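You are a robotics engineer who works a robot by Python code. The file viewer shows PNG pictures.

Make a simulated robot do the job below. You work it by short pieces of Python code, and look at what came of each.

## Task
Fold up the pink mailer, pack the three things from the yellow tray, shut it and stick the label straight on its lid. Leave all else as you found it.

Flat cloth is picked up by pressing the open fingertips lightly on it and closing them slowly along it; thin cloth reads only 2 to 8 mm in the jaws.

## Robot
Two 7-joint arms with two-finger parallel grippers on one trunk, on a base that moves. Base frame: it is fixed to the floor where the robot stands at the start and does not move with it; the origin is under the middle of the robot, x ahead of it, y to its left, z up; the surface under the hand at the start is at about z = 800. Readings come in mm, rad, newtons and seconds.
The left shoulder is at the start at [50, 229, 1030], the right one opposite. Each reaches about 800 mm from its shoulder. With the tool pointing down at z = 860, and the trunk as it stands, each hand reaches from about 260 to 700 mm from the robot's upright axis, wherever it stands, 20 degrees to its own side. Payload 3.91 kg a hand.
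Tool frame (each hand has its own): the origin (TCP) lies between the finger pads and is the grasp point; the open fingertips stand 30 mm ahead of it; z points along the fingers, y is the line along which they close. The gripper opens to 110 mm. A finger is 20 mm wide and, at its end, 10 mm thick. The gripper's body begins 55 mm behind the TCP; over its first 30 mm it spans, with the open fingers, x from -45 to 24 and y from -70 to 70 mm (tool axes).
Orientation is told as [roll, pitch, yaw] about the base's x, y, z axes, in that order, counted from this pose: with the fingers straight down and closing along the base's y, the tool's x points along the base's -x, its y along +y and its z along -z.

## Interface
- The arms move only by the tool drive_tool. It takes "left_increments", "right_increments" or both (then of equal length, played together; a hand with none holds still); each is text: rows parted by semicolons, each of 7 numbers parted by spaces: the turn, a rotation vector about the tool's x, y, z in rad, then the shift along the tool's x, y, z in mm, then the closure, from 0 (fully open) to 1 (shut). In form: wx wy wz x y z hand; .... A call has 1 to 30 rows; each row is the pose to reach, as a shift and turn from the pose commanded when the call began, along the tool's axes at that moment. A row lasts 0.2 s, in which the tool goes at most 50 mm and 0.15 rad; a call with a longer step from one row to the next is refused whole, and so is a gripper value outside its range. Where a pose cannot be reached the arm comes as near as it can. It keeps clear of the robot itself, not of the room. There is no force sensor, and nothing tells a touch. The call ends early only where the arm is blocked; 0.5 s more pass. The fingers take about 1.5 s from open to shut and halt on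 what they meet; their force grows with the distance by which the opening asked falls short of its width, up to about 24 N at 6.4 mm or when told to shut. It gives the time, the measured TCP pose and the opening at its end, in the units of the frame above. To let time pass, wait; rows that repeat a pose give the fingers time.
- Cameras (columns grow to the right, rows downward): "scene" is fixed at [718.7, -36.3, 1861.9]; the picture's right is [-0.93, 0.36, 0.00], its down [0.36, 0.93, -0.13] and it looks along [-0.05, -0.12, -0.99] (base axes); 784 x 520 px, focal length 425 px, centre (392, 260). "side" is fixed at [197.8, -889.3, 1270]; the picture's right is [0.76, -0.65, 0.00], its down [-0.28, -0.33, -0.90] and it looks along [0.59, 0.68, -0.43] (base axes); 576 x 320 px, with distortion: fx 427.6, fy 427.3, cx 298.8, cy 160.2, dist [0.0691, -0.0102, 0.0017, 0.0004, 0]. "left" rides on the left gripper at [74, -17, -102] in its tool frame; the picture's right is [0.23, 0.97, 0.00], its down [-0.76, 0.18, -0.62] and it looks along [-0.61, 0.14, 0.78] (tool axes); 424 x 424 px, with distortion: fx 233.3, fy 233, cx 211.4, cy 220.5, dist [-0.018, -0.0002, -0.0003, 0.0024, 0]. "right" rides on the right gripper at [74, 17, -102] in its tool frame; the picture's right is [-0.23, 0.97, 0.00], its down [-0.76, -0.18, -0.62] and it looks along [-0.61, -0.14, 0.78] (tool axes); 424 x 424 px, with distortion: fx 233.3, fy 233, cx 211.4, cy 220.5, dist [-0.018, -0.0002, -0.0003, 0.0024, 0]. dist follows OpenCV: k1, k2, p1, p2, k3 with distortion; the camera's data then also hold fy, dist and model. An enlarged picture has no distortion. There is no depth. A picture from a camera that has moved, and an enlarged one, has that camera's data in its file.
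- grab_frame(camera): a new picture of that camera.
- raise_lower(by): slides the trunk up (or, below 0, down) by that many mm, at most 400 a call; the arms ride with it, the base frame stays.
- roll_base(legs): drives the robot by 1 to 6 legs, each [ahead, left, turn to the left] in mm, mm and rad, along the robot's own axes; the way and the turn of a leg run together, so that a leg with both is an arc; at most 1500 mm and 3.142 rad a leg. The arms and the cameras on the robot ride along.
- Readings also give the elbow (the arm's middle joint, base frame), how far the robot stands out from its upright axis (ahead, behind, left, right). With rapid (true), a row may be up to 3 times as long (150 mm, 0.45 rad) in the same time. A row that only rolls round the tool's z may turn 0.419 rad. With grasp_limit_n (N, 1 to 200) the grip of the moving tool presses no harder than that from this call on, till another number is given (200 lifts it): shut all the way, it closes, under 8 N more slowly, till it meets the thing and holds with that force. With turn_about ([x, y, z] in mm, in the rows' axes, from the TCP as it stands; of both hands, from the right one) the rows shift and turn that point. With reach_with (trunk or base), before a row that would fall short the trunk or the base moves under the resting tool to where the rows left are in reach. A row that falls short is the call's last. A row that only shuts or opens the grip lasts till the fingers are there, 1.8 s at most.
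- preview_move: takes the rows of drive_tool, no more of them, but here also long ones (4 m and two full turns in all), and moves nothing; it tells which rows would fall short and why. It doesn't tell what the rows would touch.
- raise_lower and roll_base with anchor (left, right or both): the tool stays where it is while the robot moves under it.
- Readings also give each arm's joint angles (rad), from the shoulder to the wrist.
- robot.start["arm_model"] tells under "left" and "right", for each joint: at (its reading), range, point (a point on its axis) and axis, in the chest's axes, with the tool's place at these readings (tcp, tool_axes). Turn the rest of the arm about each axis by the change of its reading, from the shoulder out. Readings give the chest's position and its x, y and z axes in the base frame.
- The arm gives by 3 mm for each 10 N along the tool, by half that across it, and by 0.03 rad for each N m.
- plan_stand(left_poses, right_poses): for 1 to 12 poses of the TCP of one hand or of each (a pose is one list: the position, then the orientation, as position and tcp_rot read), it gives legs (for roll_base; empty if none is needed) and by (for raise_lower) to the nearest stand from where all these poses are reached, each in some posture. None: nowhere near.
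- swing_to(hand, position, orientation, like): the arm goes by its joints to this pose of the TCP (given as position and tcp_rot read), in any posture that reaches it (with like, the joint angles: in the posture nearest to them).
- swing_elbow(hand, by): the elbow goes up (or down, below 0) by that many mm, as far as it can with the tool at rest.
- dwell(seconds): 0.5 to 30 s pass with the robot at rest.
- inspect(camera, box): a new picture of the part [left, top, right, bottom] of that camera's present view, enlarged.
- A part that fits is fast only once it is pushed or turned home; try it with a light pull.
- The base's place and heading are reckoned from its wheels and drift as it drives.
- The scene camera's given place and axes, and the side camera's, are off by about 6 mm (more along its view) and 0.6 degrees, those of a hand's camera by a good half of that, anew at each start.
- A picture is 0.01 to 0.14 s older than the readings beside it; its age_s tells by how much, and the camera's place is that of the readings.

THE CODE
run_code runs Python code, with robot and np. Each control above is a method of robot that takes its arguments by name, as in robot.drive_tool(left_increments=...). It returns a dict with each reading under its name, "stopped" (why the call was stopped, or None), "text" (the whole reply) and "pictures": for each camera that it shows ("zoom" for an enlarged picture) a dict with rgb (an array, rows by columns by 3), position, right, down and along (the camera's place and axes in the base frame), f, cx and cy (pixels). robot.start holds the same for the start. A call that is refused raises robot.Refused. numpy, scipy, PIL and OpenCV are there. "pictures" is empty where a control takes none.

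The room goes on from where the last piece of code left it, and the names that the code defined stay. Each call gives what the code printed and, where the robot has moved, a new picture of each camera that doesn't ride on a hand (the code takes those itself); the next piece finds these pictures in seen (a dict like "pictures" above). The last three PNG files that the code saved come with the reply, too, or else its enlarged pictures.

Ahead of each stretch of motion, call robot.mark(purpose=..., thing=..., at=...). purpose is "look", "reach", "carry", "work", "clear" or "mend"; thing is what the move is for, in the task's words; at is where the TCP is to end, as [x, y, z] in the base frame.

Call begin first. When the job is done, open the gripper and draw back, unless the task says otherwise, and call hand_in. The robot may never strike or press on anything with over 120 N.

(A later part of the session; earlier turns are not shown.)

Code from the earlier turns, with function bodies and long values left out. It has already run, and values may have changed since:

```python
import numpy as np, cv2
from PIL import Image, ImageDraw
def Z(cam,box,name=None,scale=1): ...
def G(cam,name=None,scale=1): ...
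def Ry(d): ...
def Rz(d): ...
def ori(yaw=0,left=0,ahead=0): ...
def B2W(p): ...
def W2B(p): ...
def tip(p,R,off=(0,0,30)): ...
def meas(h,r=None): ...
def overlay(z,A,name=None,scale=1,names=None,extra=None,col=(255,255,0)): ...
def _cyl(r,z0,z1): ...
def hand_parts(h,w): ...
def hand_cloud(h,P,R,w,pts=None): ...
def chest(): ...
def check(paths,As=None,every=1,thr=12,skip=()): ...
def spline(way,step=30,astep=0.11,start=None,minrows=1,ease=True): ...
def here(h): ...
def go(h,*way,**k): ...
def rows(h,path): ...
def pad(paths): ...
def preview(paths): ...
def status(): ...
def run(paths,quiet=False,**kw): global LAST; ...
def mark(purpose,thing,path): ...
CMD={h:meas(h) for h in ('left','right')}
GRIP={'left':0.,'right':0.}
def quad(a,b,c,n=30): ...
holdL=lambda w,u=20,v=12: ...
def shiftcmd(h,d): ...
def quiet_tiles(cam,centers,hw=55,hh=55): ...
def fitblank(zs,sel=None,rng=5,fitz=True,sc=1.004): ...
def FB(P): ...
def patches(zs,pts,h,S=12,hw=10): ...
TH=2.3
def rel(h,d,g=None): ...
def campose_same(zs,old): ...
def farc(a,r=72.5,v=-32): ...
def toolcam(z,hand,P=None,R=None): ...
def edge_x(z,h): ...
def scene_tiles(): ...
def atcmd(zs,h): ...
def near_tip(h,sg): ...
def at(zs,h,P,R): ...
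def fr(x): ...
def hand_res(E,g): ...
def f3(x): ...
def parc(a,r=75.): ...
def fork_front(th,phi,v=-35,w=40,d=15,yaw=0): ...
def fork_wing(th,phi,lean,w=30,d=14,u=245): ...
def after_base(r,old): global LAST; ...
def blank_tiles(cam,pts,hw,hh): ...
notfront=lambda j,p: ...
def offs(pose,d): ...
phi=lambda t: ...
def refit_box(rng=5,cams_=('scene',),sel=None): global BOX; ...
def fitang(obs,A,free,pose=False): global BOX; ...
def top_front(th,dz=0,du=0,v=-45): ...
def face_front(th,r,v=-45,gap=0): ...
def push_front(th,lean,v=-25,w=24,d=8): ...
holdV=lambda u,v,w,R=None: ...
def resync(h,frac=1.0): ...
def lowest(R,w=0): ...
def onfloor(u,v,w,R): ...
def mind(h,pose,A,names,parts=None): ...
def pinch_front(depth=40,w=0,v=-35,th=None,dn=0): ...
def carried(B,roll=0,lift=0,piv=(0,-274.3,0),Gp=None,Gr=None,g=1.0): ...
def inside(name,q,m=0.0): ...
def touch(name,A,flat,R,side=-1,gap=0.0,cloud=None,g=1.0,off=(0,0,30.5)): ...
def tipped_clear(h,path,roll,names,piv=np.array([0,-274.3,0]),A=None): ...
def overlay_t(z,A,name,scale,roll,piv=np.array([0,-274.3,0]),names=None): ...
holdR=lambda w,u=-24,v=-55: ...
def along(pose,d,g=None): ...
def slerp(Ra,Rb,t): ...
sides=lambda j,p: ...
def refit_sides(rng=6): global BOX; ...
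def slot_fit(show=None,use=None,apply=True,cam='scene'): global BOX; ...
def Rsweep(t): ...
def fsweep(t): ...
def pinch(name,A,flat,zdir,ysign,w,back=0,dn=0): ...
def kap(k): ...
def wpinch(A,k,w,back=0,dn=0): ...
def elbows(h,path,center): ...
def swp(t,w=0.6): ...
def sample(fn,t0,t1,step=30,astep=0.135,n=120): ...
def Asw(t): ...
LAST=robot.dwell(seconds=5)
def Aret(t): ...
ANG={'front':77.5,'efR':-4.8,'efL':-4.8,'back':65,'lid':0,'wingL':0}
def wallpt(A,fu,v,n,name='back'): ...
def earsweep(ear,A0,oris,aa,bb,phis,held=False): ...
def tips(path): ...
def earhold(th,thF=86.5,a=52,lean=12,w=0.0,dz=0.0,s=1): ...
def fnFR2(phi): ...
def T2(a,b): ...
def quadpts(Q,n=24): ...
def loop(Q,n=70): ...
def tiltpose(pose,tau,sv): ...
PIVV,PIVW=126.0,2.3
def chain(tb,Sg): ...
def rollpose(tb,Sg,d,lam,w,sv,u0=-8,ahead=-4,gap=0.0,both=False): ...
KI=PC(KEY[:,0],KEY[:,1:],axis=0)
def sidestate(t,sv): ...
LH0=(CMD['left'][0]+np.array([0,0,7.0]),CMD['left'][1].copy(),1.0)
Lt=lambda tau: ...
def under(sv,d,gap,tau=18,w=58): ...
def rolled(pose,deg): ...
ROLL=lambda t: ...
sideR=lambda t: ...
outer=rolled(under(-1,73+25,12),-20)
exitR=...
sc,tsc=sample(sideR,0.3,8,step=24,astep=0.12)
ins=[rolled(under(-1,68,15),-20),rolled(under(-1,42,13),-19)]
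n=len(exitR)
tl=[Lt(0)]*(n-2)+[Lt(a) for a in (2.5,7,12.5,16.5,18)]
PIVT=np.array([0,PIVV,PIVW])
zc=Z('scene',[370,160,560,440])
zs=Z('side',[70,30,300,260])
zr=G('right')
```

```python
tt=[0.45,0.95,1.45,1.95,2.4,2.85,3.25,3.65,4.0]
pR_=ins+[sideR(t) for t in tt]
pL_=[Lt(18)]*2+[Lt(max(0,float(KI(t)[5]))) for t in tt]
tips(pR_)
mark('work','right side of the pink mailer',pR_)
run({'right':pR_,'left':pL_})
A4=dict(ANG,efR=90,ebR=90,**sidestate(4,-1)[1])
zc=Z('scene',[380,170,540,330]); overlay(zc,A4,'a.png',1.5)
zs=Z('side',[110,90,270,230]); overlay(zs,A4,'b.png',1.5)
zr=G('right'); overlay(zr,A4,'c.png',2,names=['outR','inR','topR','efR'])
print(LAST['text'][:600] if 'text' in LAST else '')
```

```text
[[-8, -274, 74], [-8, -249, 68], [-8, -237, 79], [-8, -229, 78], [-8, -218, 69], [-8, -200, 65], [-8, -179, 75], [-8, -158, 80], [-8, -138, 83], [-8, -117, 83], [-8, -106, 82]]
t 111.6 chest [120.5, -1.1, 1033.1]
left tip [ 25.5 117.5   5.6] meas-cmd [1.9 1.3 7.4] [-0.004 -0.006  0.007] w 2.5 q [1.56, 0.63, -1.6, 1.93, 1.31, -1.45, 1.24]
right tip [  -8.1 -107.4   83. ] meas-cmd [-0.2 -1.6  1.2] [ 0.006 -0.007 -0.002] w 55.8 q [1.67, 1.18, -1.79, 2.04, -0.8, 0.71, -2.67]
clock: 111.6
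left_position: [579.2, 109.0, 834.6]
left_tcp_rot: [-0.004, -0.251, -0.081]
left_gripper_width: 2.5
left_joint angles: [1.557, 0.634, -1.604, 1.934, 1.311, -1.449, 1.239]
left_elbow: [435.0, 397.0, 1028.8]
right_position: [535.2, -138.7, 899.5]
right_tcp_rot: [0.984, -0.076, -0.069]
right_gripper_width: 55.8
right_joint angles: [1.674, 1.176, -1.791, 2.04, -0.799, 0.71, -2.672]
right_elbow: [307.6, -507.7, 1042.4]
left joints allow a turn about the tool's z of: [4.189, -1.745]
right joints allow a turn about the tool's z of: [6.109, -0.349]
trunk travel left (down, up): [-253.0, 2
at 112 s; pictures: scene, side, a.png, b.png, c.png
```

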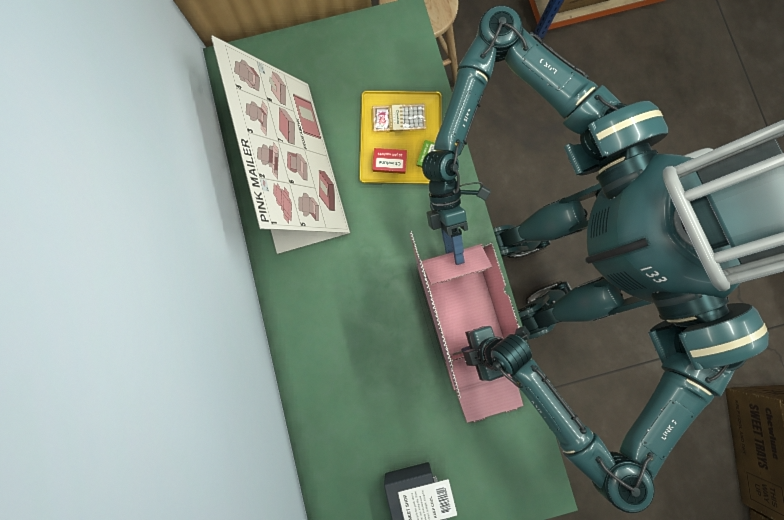

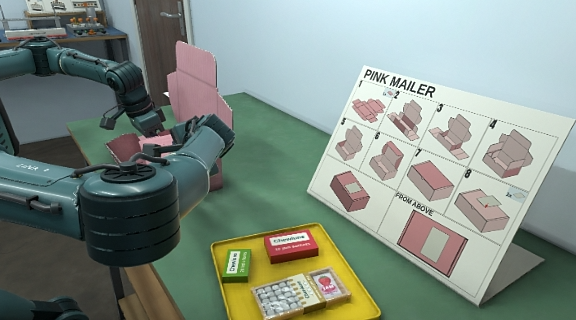

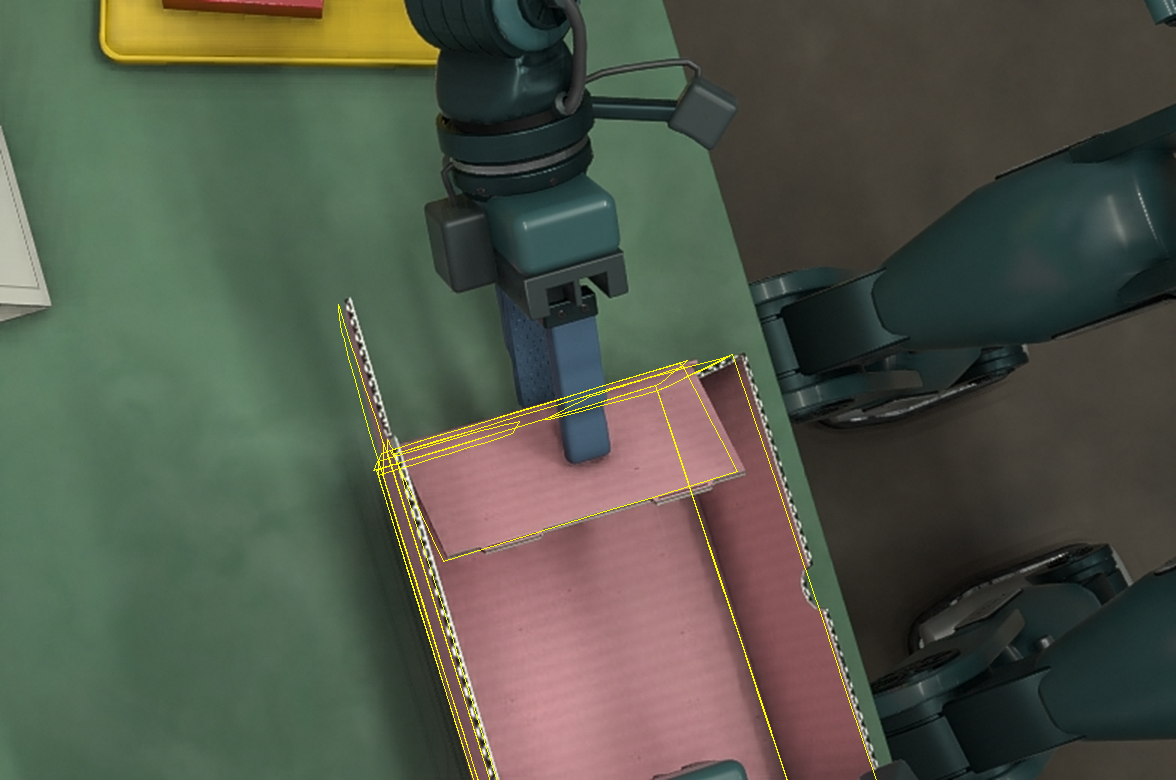

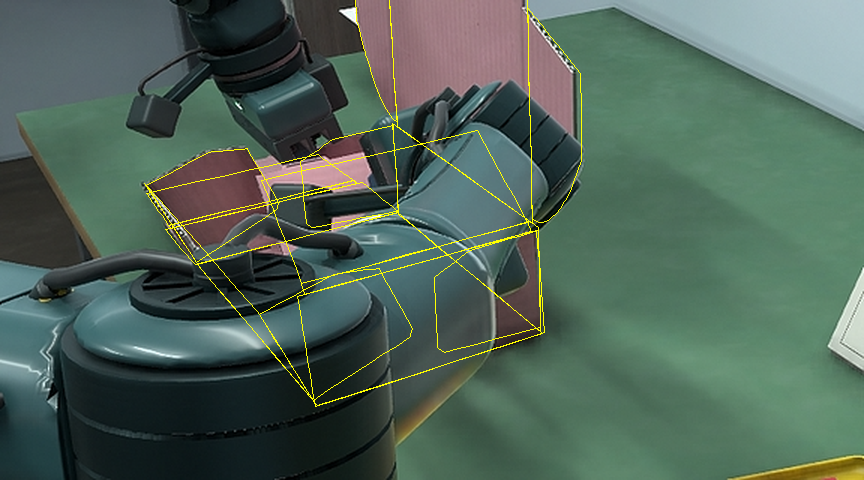

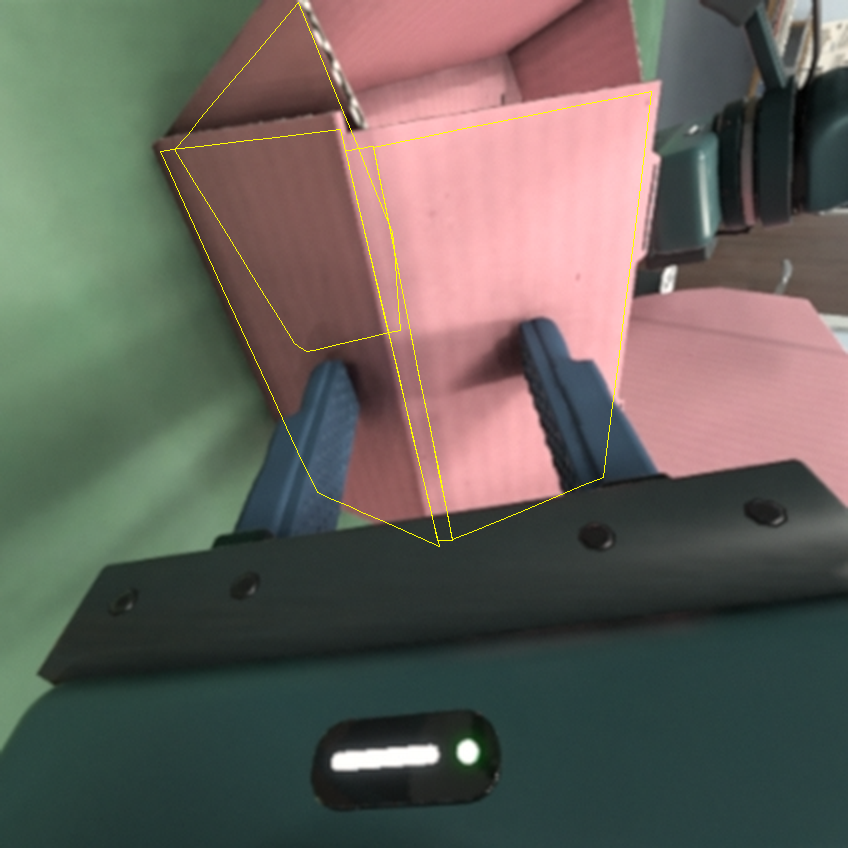

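```python
zc2=Z('scene',[420,340,560,440]); overlay(zc2,A4,'a.png',1.5)
zc3=Z('scene',[405,225,515,300]); Image.fromarray(zc3['rgb']).resize((1568,1040),Image.LANCZOS).save('b.png')
zl=G('left'); overlay(zl,A4,'c.png',2,names=['efL','ebL','back','floor','outL','inL'])
```

```text
at 112 s; pictures: a.png, b.png, c.png
```

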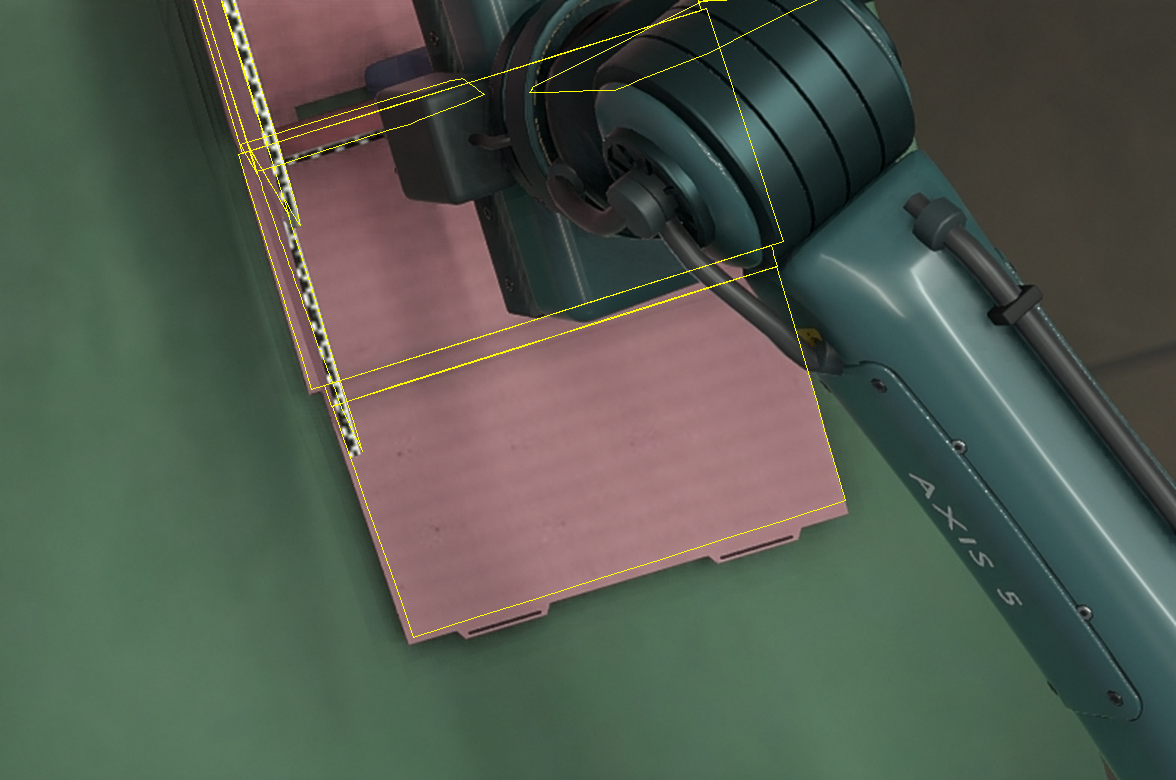

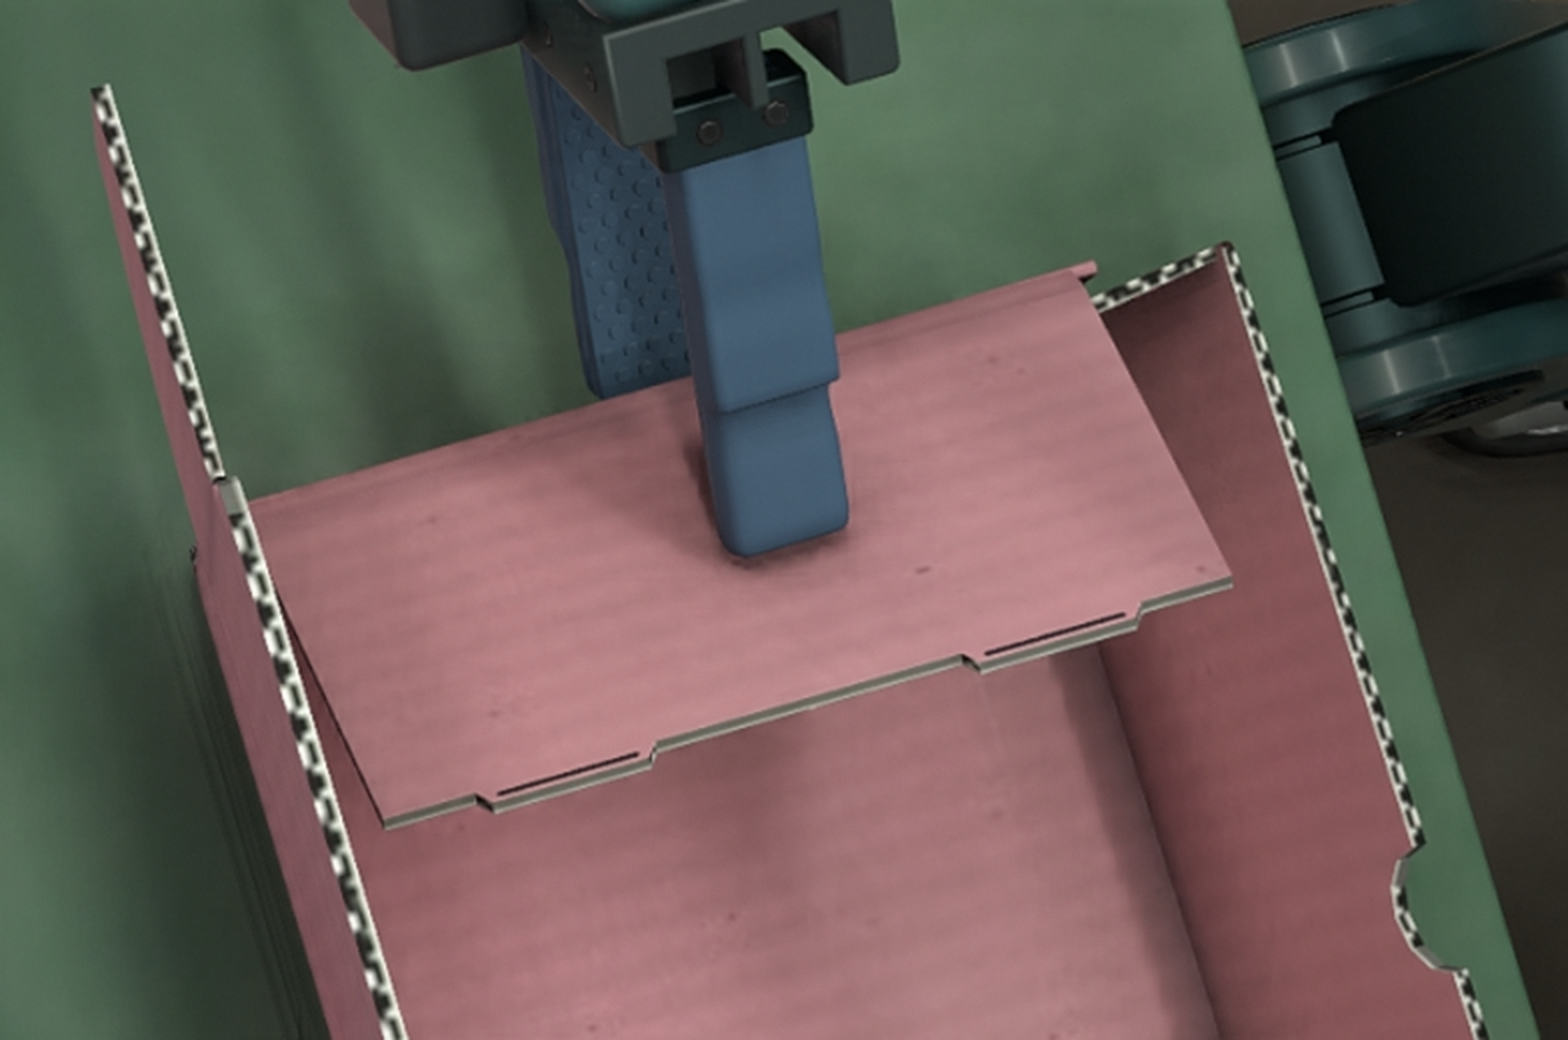

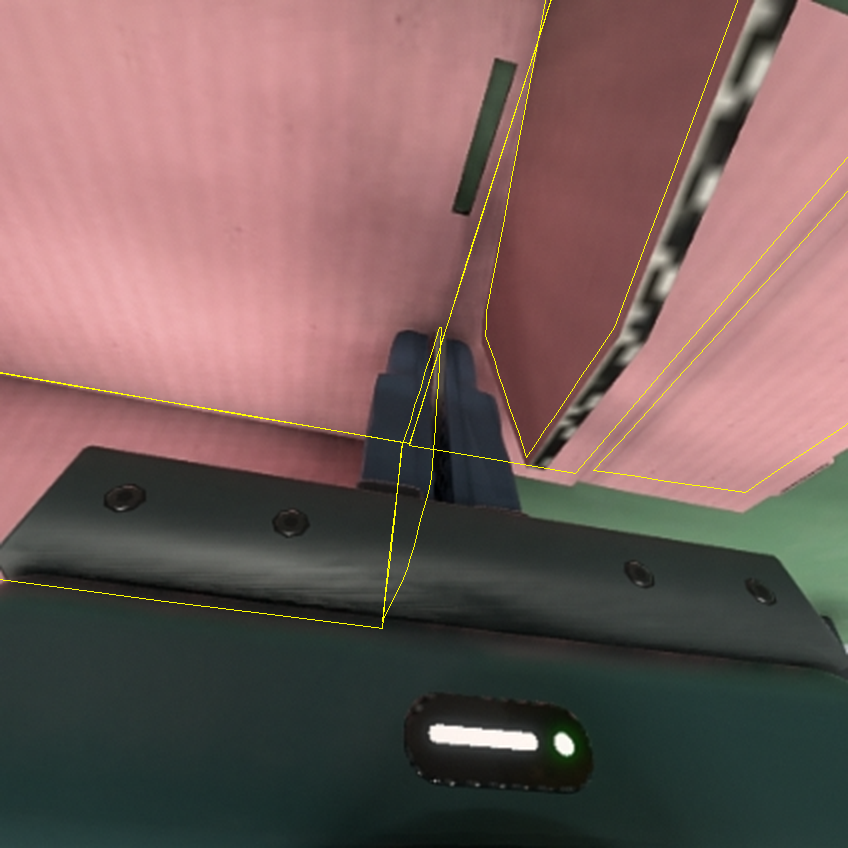

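```python
obs=[(zc2,(410/1.5,644/1.5),'inL',(70.3,274.3)),(zc2,(848/1.5,513/1.5),'inL',(-70.3,274.3)),(zc2,(310/1.5,393/1.5),'outL',(77.5,194.8)),
     (zc3,(385/2,824/2),'inR',(70.3,-274.3)),(zc3,(1231/2,582/2),'inR',(-70.3,-274.3)),(zc3,(1096/2,267/2),'outR',(-77.5,-194.8)),(zc3,(1226/2,248/2),'front',(-150.7,-117)),(zc3,(196/2,560/2),'outR',(77.5,-120)),
     (zr,(155/2,146/2),'outR',(-77.5,-120)),(zr,(340/2,114/2),'outR',(-77.5,-194.8)),(zr,(659/2,81/2),'inR',(-70.3,-274.3)),(zc3,(101/2,90/2),'wingR',(269.3,-174.3))]
A,Bn=fitang(obs,A4,['outL','outR','inR','front','back'],pose=True)
```

```text
{'outL': np.float64(3.9), 'outR': np.float64(90.5), 'inR': np.float64(24.8), 'front': np.float64(69.8), 'back': np.float64(86.8)} [551.7  -7.   -4.7] res px [ 0.2  0.   0.5 -0.1 -0.8 -2.1  0.4 -0.2 -1.4 -0.2 -2.3  0.6 -0.1 -0.4 -2.6  2.8  1.6 -4.5  1.1 -2.5 -0.7 -1.7 -0.3 -1. ]
at 112 s; pictures: none, as the robot has not moved
```

```python
BOX=Bn; ANG.update(outL=3.9,front=69.8,back=86.8,efR=90,ebR=90)
tt=[4.25,4.55,4.85,5.15,5.45,5.75,6.05,6.3]
pR_=[sideR(t) for t in tt]; print([round(110*(1-p[2]),1) for p in pR_]); tips(pR_)
mark('work','right side of the pink mailer',[sideR(8)])
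run({'right':pR_})
A6=dict(ANG,**sidestate(6.3,-1)[1]); print(A6)
zr=G('right'); overlay(zr,A6,'c.png',2,names=['outR','inR','topR','efR'])
zs=Z('side',[110,110,250,230]); overlay(zs,A6,'b.png',1.5,names=['outR','inR','topR','efR','front'])
zc3=Z('scene',[405,225,515,300]); overlay(zc3,A6,'a.png',1.5,names=['outR','inR','topR','efR','front'])
```

```text
[np.float64(59.2), np.float64(59.9), np.float64(59.5), np.float64(58.4), np.float64(55.8), np.float64(51.1), np.float64(45.1), np.float64(39.5)]
[[-8, -104, 78], [-8, -101, 73], [-8, -98, 68], [-8, -97, 61], [-8, -96, 53], [-8, -97, 44], [-8, -99, 36], [-8, -102, 31]]
NOTE ['stopped in row 7 (right hand): the arm was blocked; the commanded pose is now the measured one']
STOPPED stopped in row 7 (right hand): the arm was blocked; the commanded pose is now the measured one
left tip [ 27.  121.1   5. ] meas-cmd [3.6 4.5 6.8] [ 0.    -0.007  0.014] w 2.5 q [1.56, 0.64, -1.6, 1.92, 1.31, -1.45, 1.23]
right tip [ -5.  -96.4  77.9] meas-cmd [ 2.8 -1.9 44.6] [ 0.254 -0.036  0.025] w 46.0 q [2.02, 0.86, -1.95, 2.06, -1.23, 0.98, -2.0]
Traceback (most recent call last):
  File "code116", line 5, in <module>
    run({'right':pR_})
    ~~~^^^^^^^^^^^^^^^
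RuntimeError: stopped
at 113 s; pictures: scene, side
```

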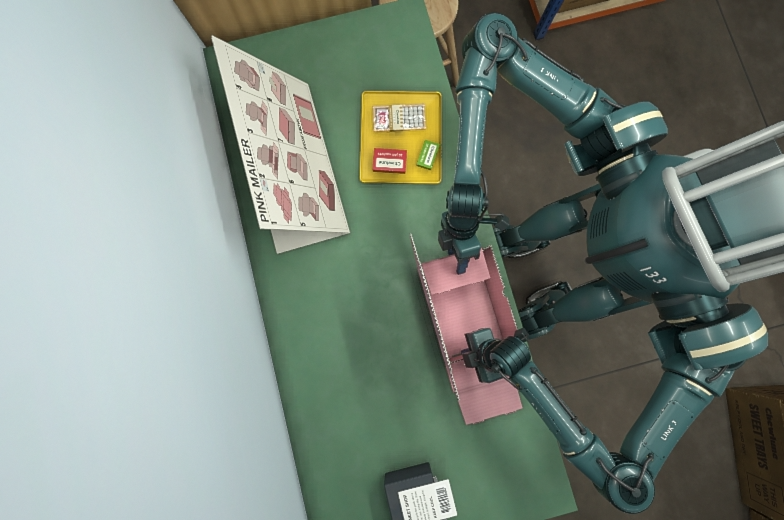

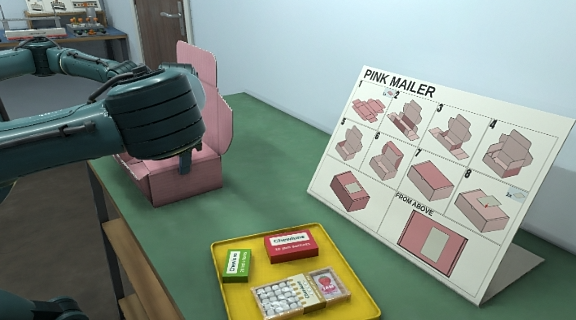

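```python
print(LAST['text'])
resync('right')
Rb=Rz(-BOX[2])@meas('right')[1]; print(Rb.round(3), 'lean',np.degrees(np.arctan2(Rb[1,2],-Rb[2,2])))
zr=G('right','c.png',2)
zs=Z('side',[120,120,240,215],'b.png',2)
zc3=Z('scene',[405,225,515,300],'a.png',2)
```

```text
clock: 113.5
left_position: [581.1, 112.0, 834.0]
left_tcp_rot: [0.001, -0.251, -0.076]
left_gripper_width: 2.5
left_joint angles: [1.56, 0.635, -1.602, 1.923, 1.314, -1.45, 1.23]
left_elbow: [431.5, 396.8, 1034.2]
right_position: [535.5, -115.1, 904.9]
right_tcp_rot: [0.435, -0.086, -0.077]
right_gripper_width: 46.0
right_joint angles: [2.018, 0.864, -1.948, 2.061, -1.234, 0.983, -1.997]
right_elbow: [366.5, -453.2, 1117.4]
right joints allow a turn about the tool's z of: [5.236, -1.047]
trunk travel left (down, up): [-254.0, 249.0]
robot x, y, heading: [117.6, 1.3, 0.002]
stands out: [490.0, 295.0, 455.0, 520.0]
chest position: [121.6, -0.6, 1030.9]
chest axes: [[1.0, 0.0006, 0.0008], [-0.0006, 1.0, 0.0001], [-0.0008, -0.0001, 1.0]]
stopped in row 7 (right hand): the arm was blocked; the commanded pose is now the measured one
[[-0.996 -0.041  0.076]
 [-0.005  0.907  0.422]
 [-0.086  0.42  -0.904]] lean 25.02495649992567
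at 113 s; pictures: c.png, b.png, a.png
```

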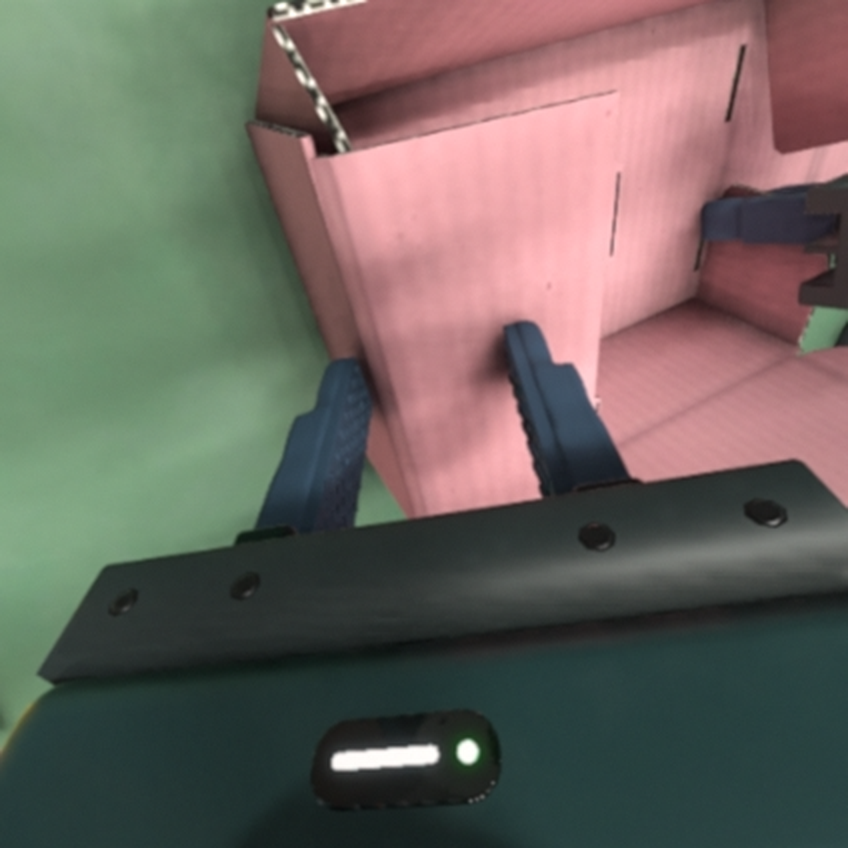

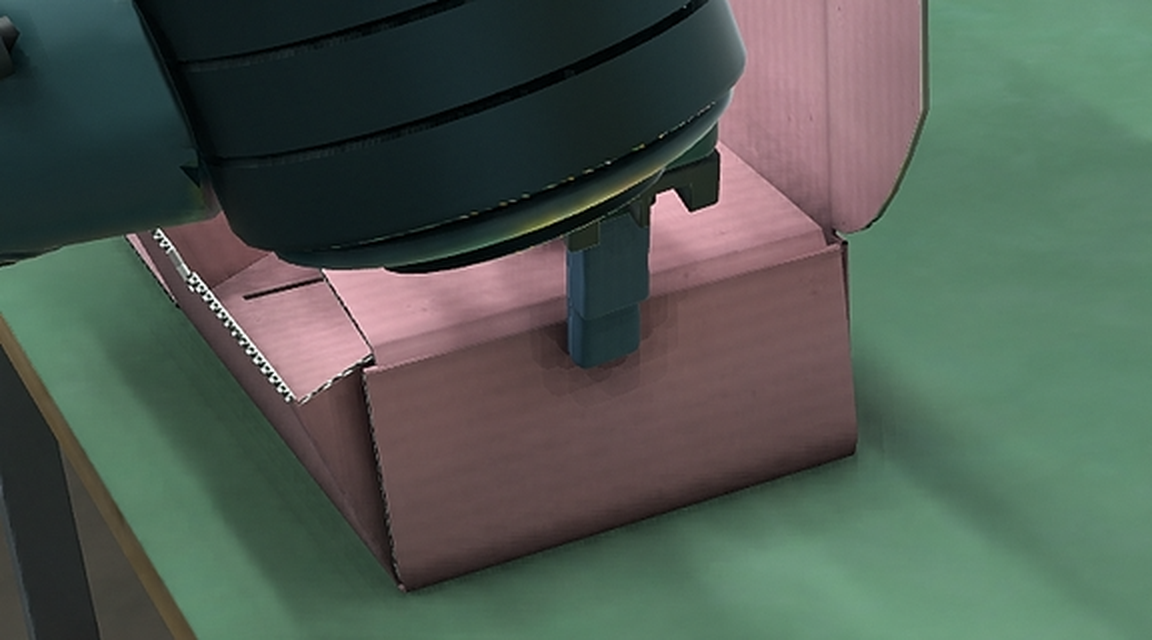

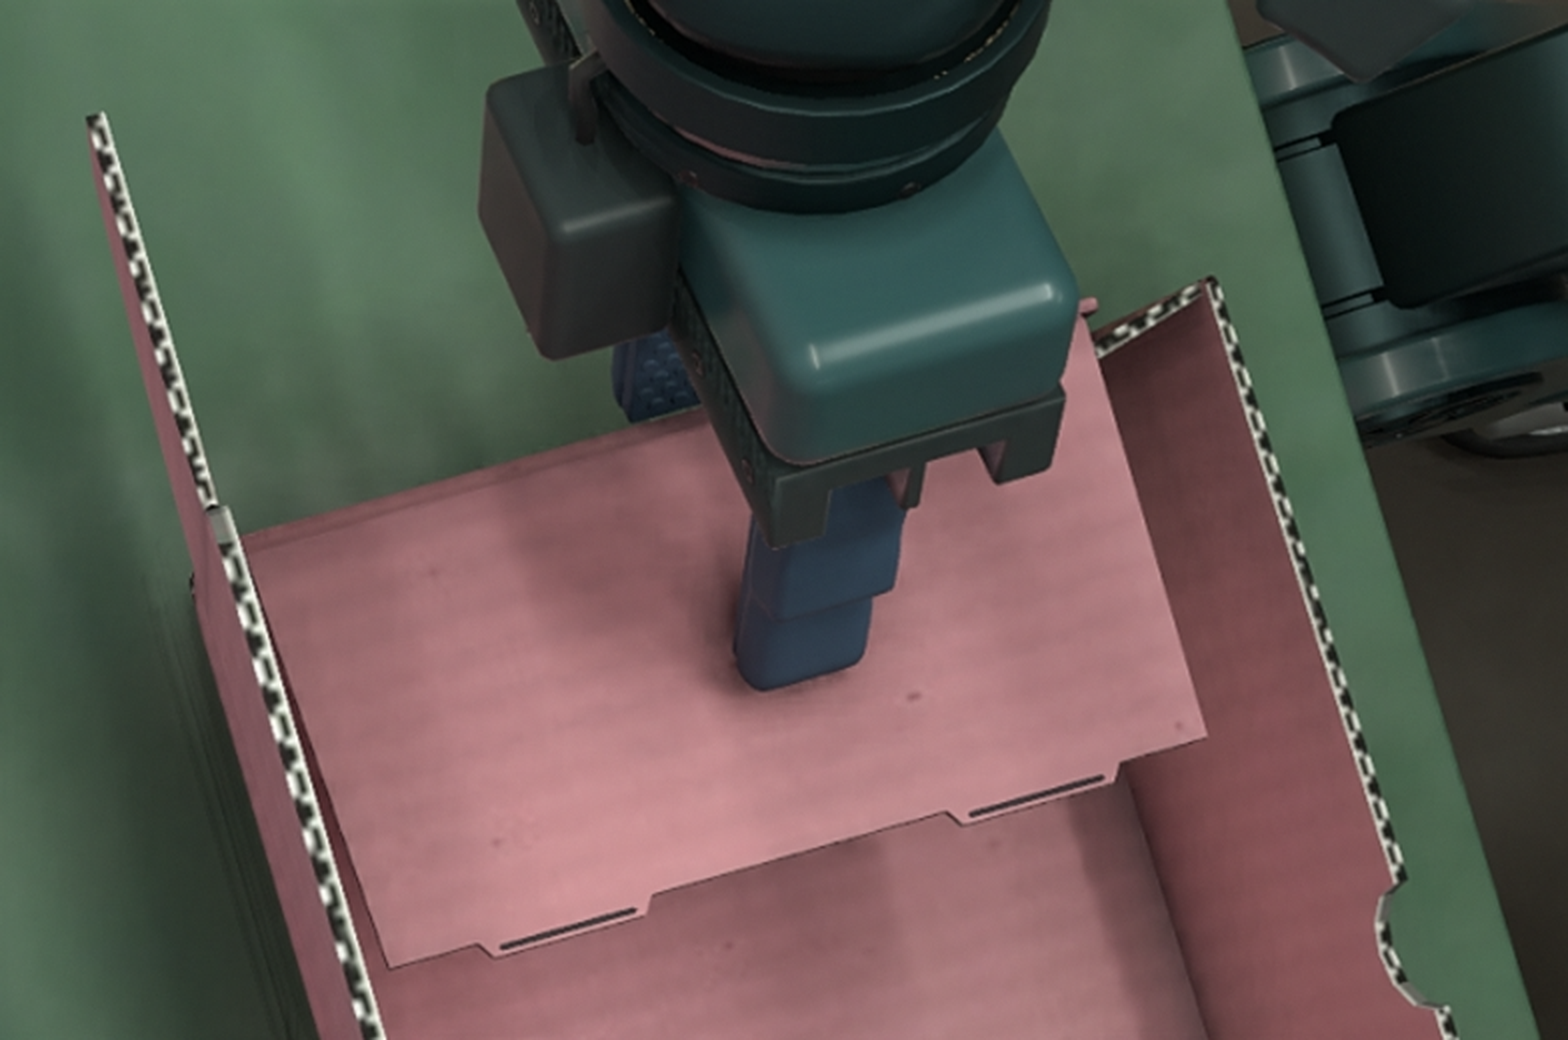

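```python
obs=[(zc3,(389/2,968/2),'inR',(70.3,-274.3)),(zc3,(1206/2,737/2),'inR',(-70.3,-274.3)),(zc3,(1096/2,303/2),'outR',(-77.5,-194.8)),(zc3,(1210/2,282/2),'front',(-150.7,-117)),(zc3,(195/2,585/2),'outR',(77.5,-120)),
     (zc3,(96/2,118/2),'wingR',(269.3,-174.3)),(zs,(403/2,589/2),'outR',(-77.5,-120)),(zs,(857/2,452/2),'outR',(77.5,-120)),(zs,(366/2,371/2),'outR',(-77.5,-194.8)),(zs,(841/2,243/2),'outR',(77.5,-194.8)),(zs,(298/2,404/2),'front',(-150.7,-117)),
     (zr,(250/2,124/2),'outR',(-77.5,-120)),(zr,(617/2,91/2),'inR',(-70.3,-274.3)),(zc3,(1098/2,351/2),'efR',(-147.2,-137))]
A,Bn=fitang(obs,dict(ANG,outR=90,topR=30,inR=50,efR=100),['outR','topR','inR','front','back','efR'],pose=True)
overlay(zr,A,'a.png',2)
def eartop(th,a=47,phi=84):
    b=np.interp(a,[0,47,72],[72.5,69.5,56.5]); t=np.radians(th); an=a*np.sin(np.radians(phi))
    return 76-(an*np.sin(t)-b*np.cos(t)), 116.8+a*np.cos(np.radians(phi)), TH/2+b*np.sin(t)+an*np.cos(t)
for th in (62,70,73,77,82,86,88,90): print(th,np.round(eartop(th),1))
```

```text
{'outR': np.float64(91.4), 'topR': np.float64(22.4), 'inR': np.float64(63.1), 'front': np.float64(73.5), 'back': np.float64(86.6), 'efR': np.float64(107.4)} [554.2  -2.9  -5. ] res px [-0.1 -0.6 -3.4  0.1 -1.4  0.5 -4.1  0.1 -3.1  2.1 -0.2 -0.8 -0.7  0.8  0.1 -0.9 -0.7  0.9 -1.3  1.9  0.2 -2.7  1.9 -5.3  1.6 -4.3  4.  -2.6]
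62 [ 67.4 121.7  84.5]
70 [ 55.8 121.7  82.4]
73 [ 51.6 121.7  81.3]
77 [ 46.1 121.7  79.4]
82 [ 39.4 121.7  76.5]
86 [ 34.2 121.7  73.7]
88 [ 31.7 121.7  72.2]
90 [ 29.3 121.7  70.6]
at 113 s; pictures: a.png
```

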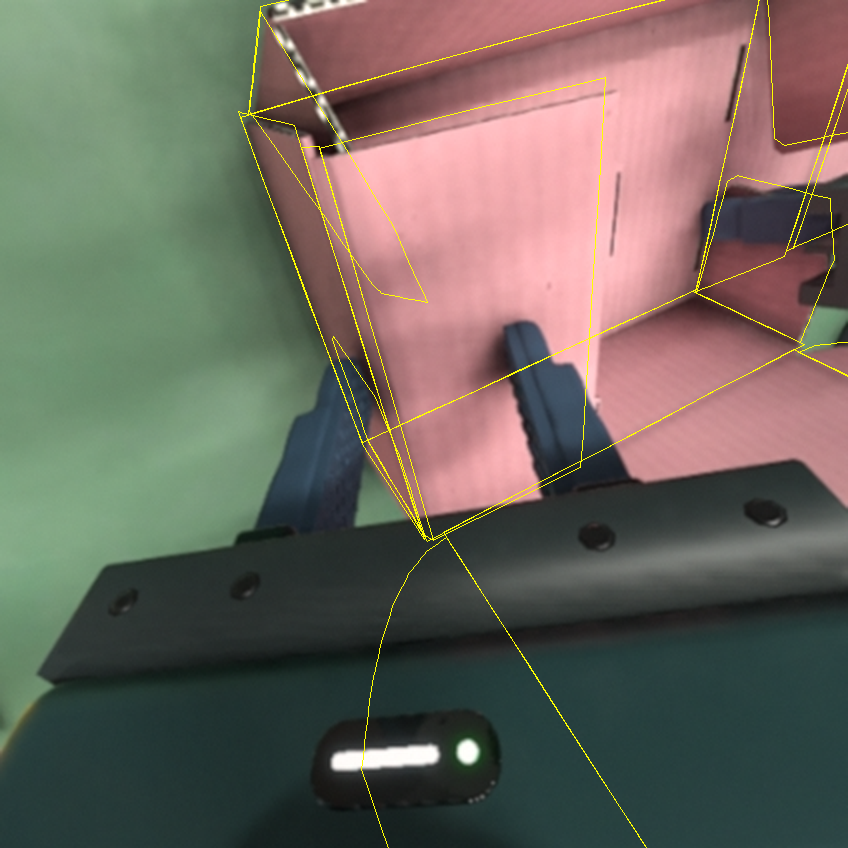

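```python
BOXS=list(Bn); BOX=[552.0,-6.6,-4.75]
L0=(CMD['left'][0]+np.array([0,0,7.0]),CMD['left'][1].copy(),1.0)
def aboutback(pose,deg,g):
    piv=np.array([76,0,TH/2]); Q=Ry(deg); Rb=Rz(BOX[2]); return (B2W(Q@(W2B(pose[0])-piv)+piv),Rb@Q@Rb.T@pose[1],g)
l2=aboutback(L0,4.5,1.0); l3=offs(aboutback(L0,5,1-14/110),[0,2,1]); l4=offs(aboutback(L0,5,1-27/110),[0,4,5])
rise=spline([l4,(*tip((18,122,55),ori(-3,0,-8)),1-30/110),(*tip((8,122.5,96),ori(-18,0,-5)),1-48/110),(*tip((0,122.5,100),ori(-55,0,-2)),1-85/110),(*tip((-1,122.5,97),ori(-90,0,0)),1-108/110)],step=34,astep=0.14)
pL_=[L0,l2,l3,l4]+rise
pR_=[rel('right',(0,-2.5,0)),rel('right',(0,-4.3,0))]; print(W2B(pR_[1][0])-W2B(CMD['right'][0]))
AA=dict(ANG,outR=90,topR=22,inR=63,efR=107,front=73,ebL=82,back=74)
tips(pL_); check({'left':rise},[AA]*len(rise),thr=25,skip=('right',)); elbows('left',pL_,0)
preview({'left':pL_})
```

```text
[-0.  -4.3  0. ]
[[23, 116, 5], [23, 116, 9], [23, 118, 11], [23, 120, 15], [20, 121, 39], [17, 122, 61], [12, 122, 84], [8, 122, 96], [6, 122, 98], [3, 122, 99], [2, 122, 100], [0, 122, 100], [0, 122, 100], [0, 122, 100], [-1, 122, 99], [-1, 122, 99], [-1, 122, 98], [-1, 122, 97]]
reach {'left': (np.float64(0.27), 'j6', 13)}
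close: {'left fing ebL': (7.5, 0), 'left fing efL': (14.9, 13)}
0 [[433, 396, 1028], [437, 390, 1031], [435, 393, 1045], [433, 392, 1066], [434, 390, 1071], [434, 389, 1070], [436, 387, 1069], [437, 386, 1066], [438, 385, 1064]] [ 1.68  0.59 -1.44  1.78  1.7  -1.74 -0.44]
every row is in reach
at 113 s; pictures: scene, side
```

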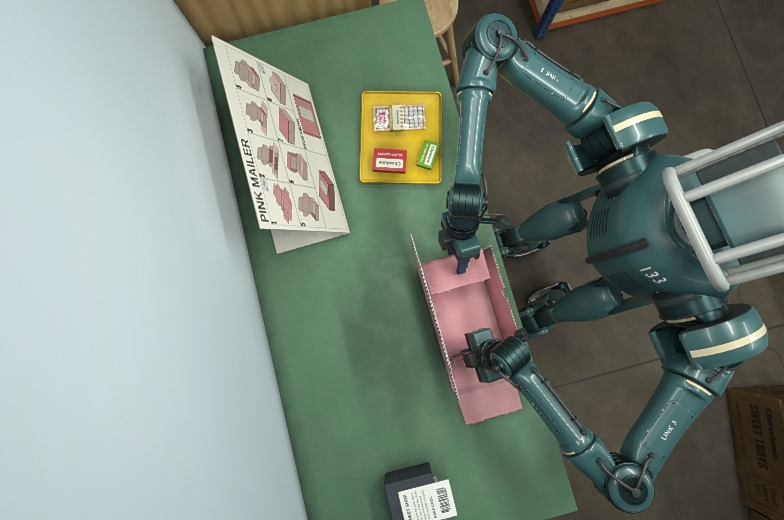

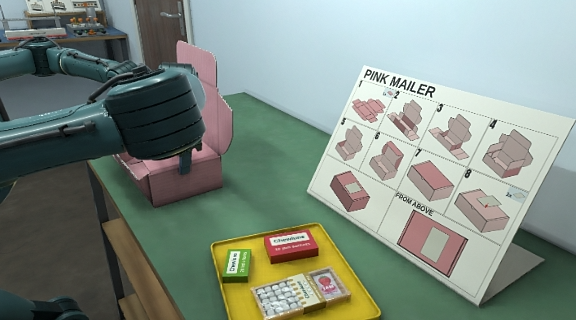

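```python
gR=sideR(6.05)[2]; GRIP['right']=gR
pR_=[rel('right',(0,-2.5,0),gR),rel('right',(0,-4.3,0),gR)]
mark('mend','front and back walls of the pink mailer',pL_)
run({'left':pL_,'right':pR_})
zl=G('left'); overlay(zl,AA,'c.png',2,names=['efL','ebL','front','back','floor'])
zs=Z('side',[90,90,250,225]); overlay(zs,AA,'b.png',1.5)
zc=Z('scene',[380,210,560,430]); overlay(zc,AA,'a.png',1.5)
```

```text
t 117.5 chest [121.7, -0.6, 1031.4]
left tip [  1.8 124.8 101.2] meas-cmd [2.7 2.4 4.2] [-0.001 -0.005  0.009] w 108.1 q [1.67, 0.59, -1.42, 1.77, 1.69, -1.76, -0.44]
right tip [ -4.8 -98.9  77.7] meas-cmd [ 0.2  2.5 -0.1] [-0.012 -0.005  0.002] w 45.8 q [2.02, 0.87, -1.95, 2.07, -1.25, 0.99, -2.0]
at 118 s; pictures: scene, side, c.png, b.png, a.png
```

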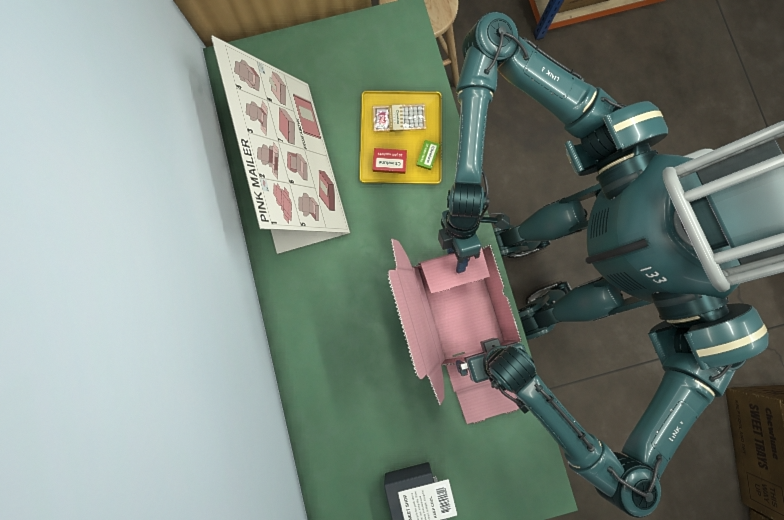

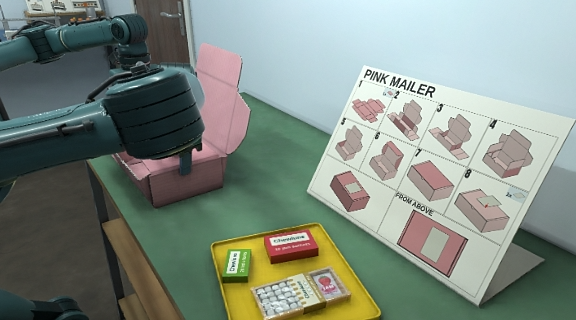

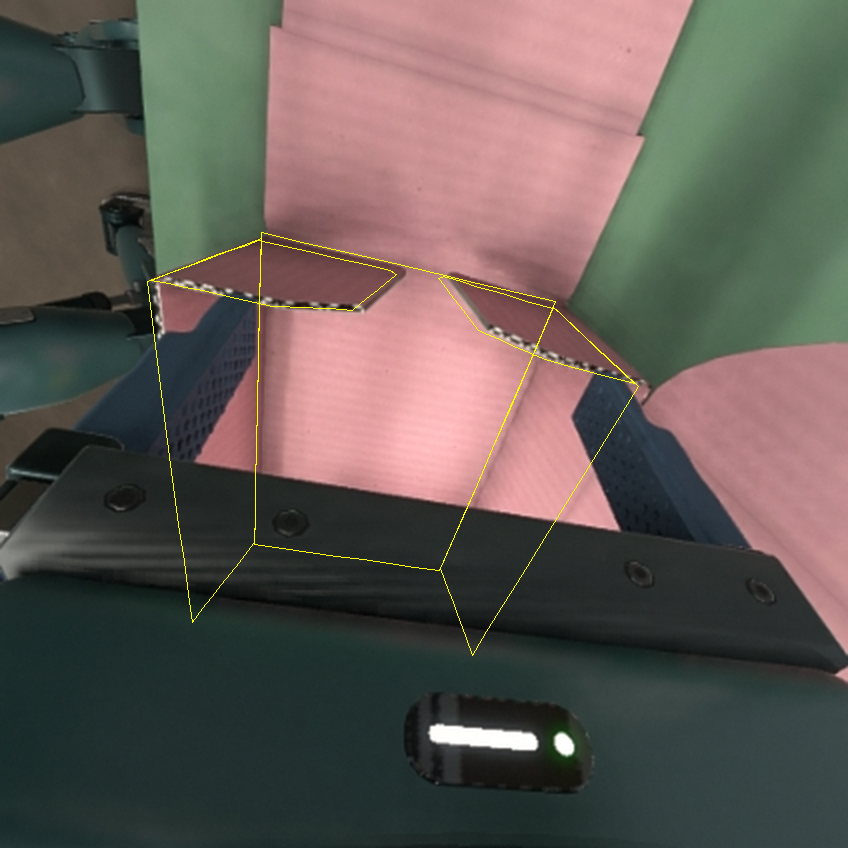

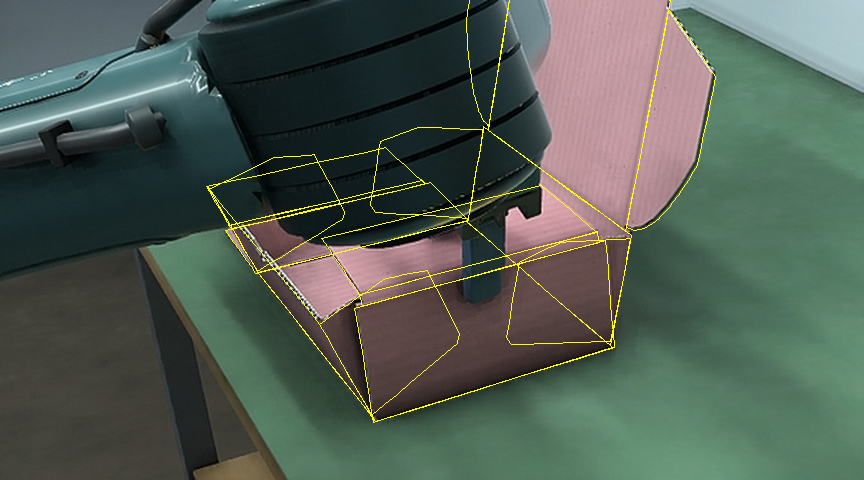

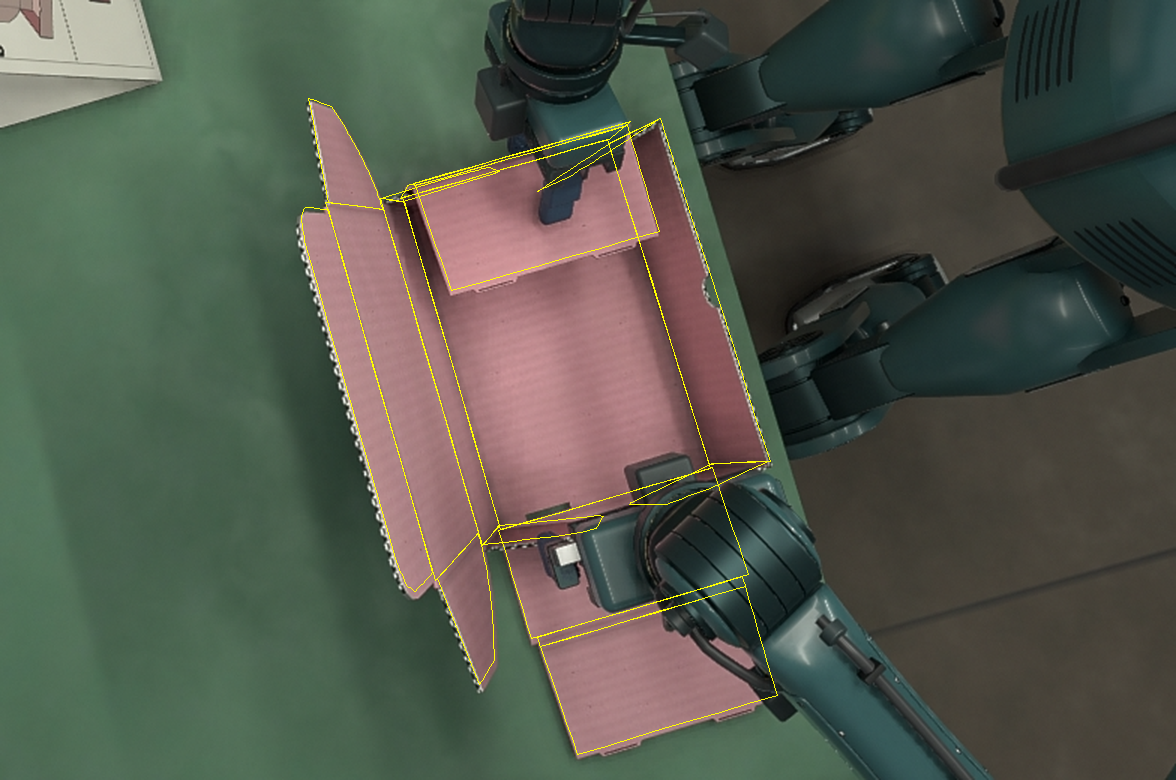

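```python
resync('left'); resync('right')
zl2=Z('left',[60,90,340,230]); Image.fromarray(zl2['rgb']).resize((1272,1272),Image.LANCZOS).save('a.png'); print(zl2['rgb'].shape)
zc2=Z('scene',[400,330,540,430]); Image.fromarray(zc2['rgb']).resize((1568,1040),Image.LANCZOS).save('b.png')
zc3=Z('scene',[385,225,515,310]); Image.fromarray(zc3['rgb']).resize((1568,1040),Image.LANCZOS).save('c.png')
```

```text
(424, 424, 3)
at 118 s; pictures: a.png, b.png, c.png
```

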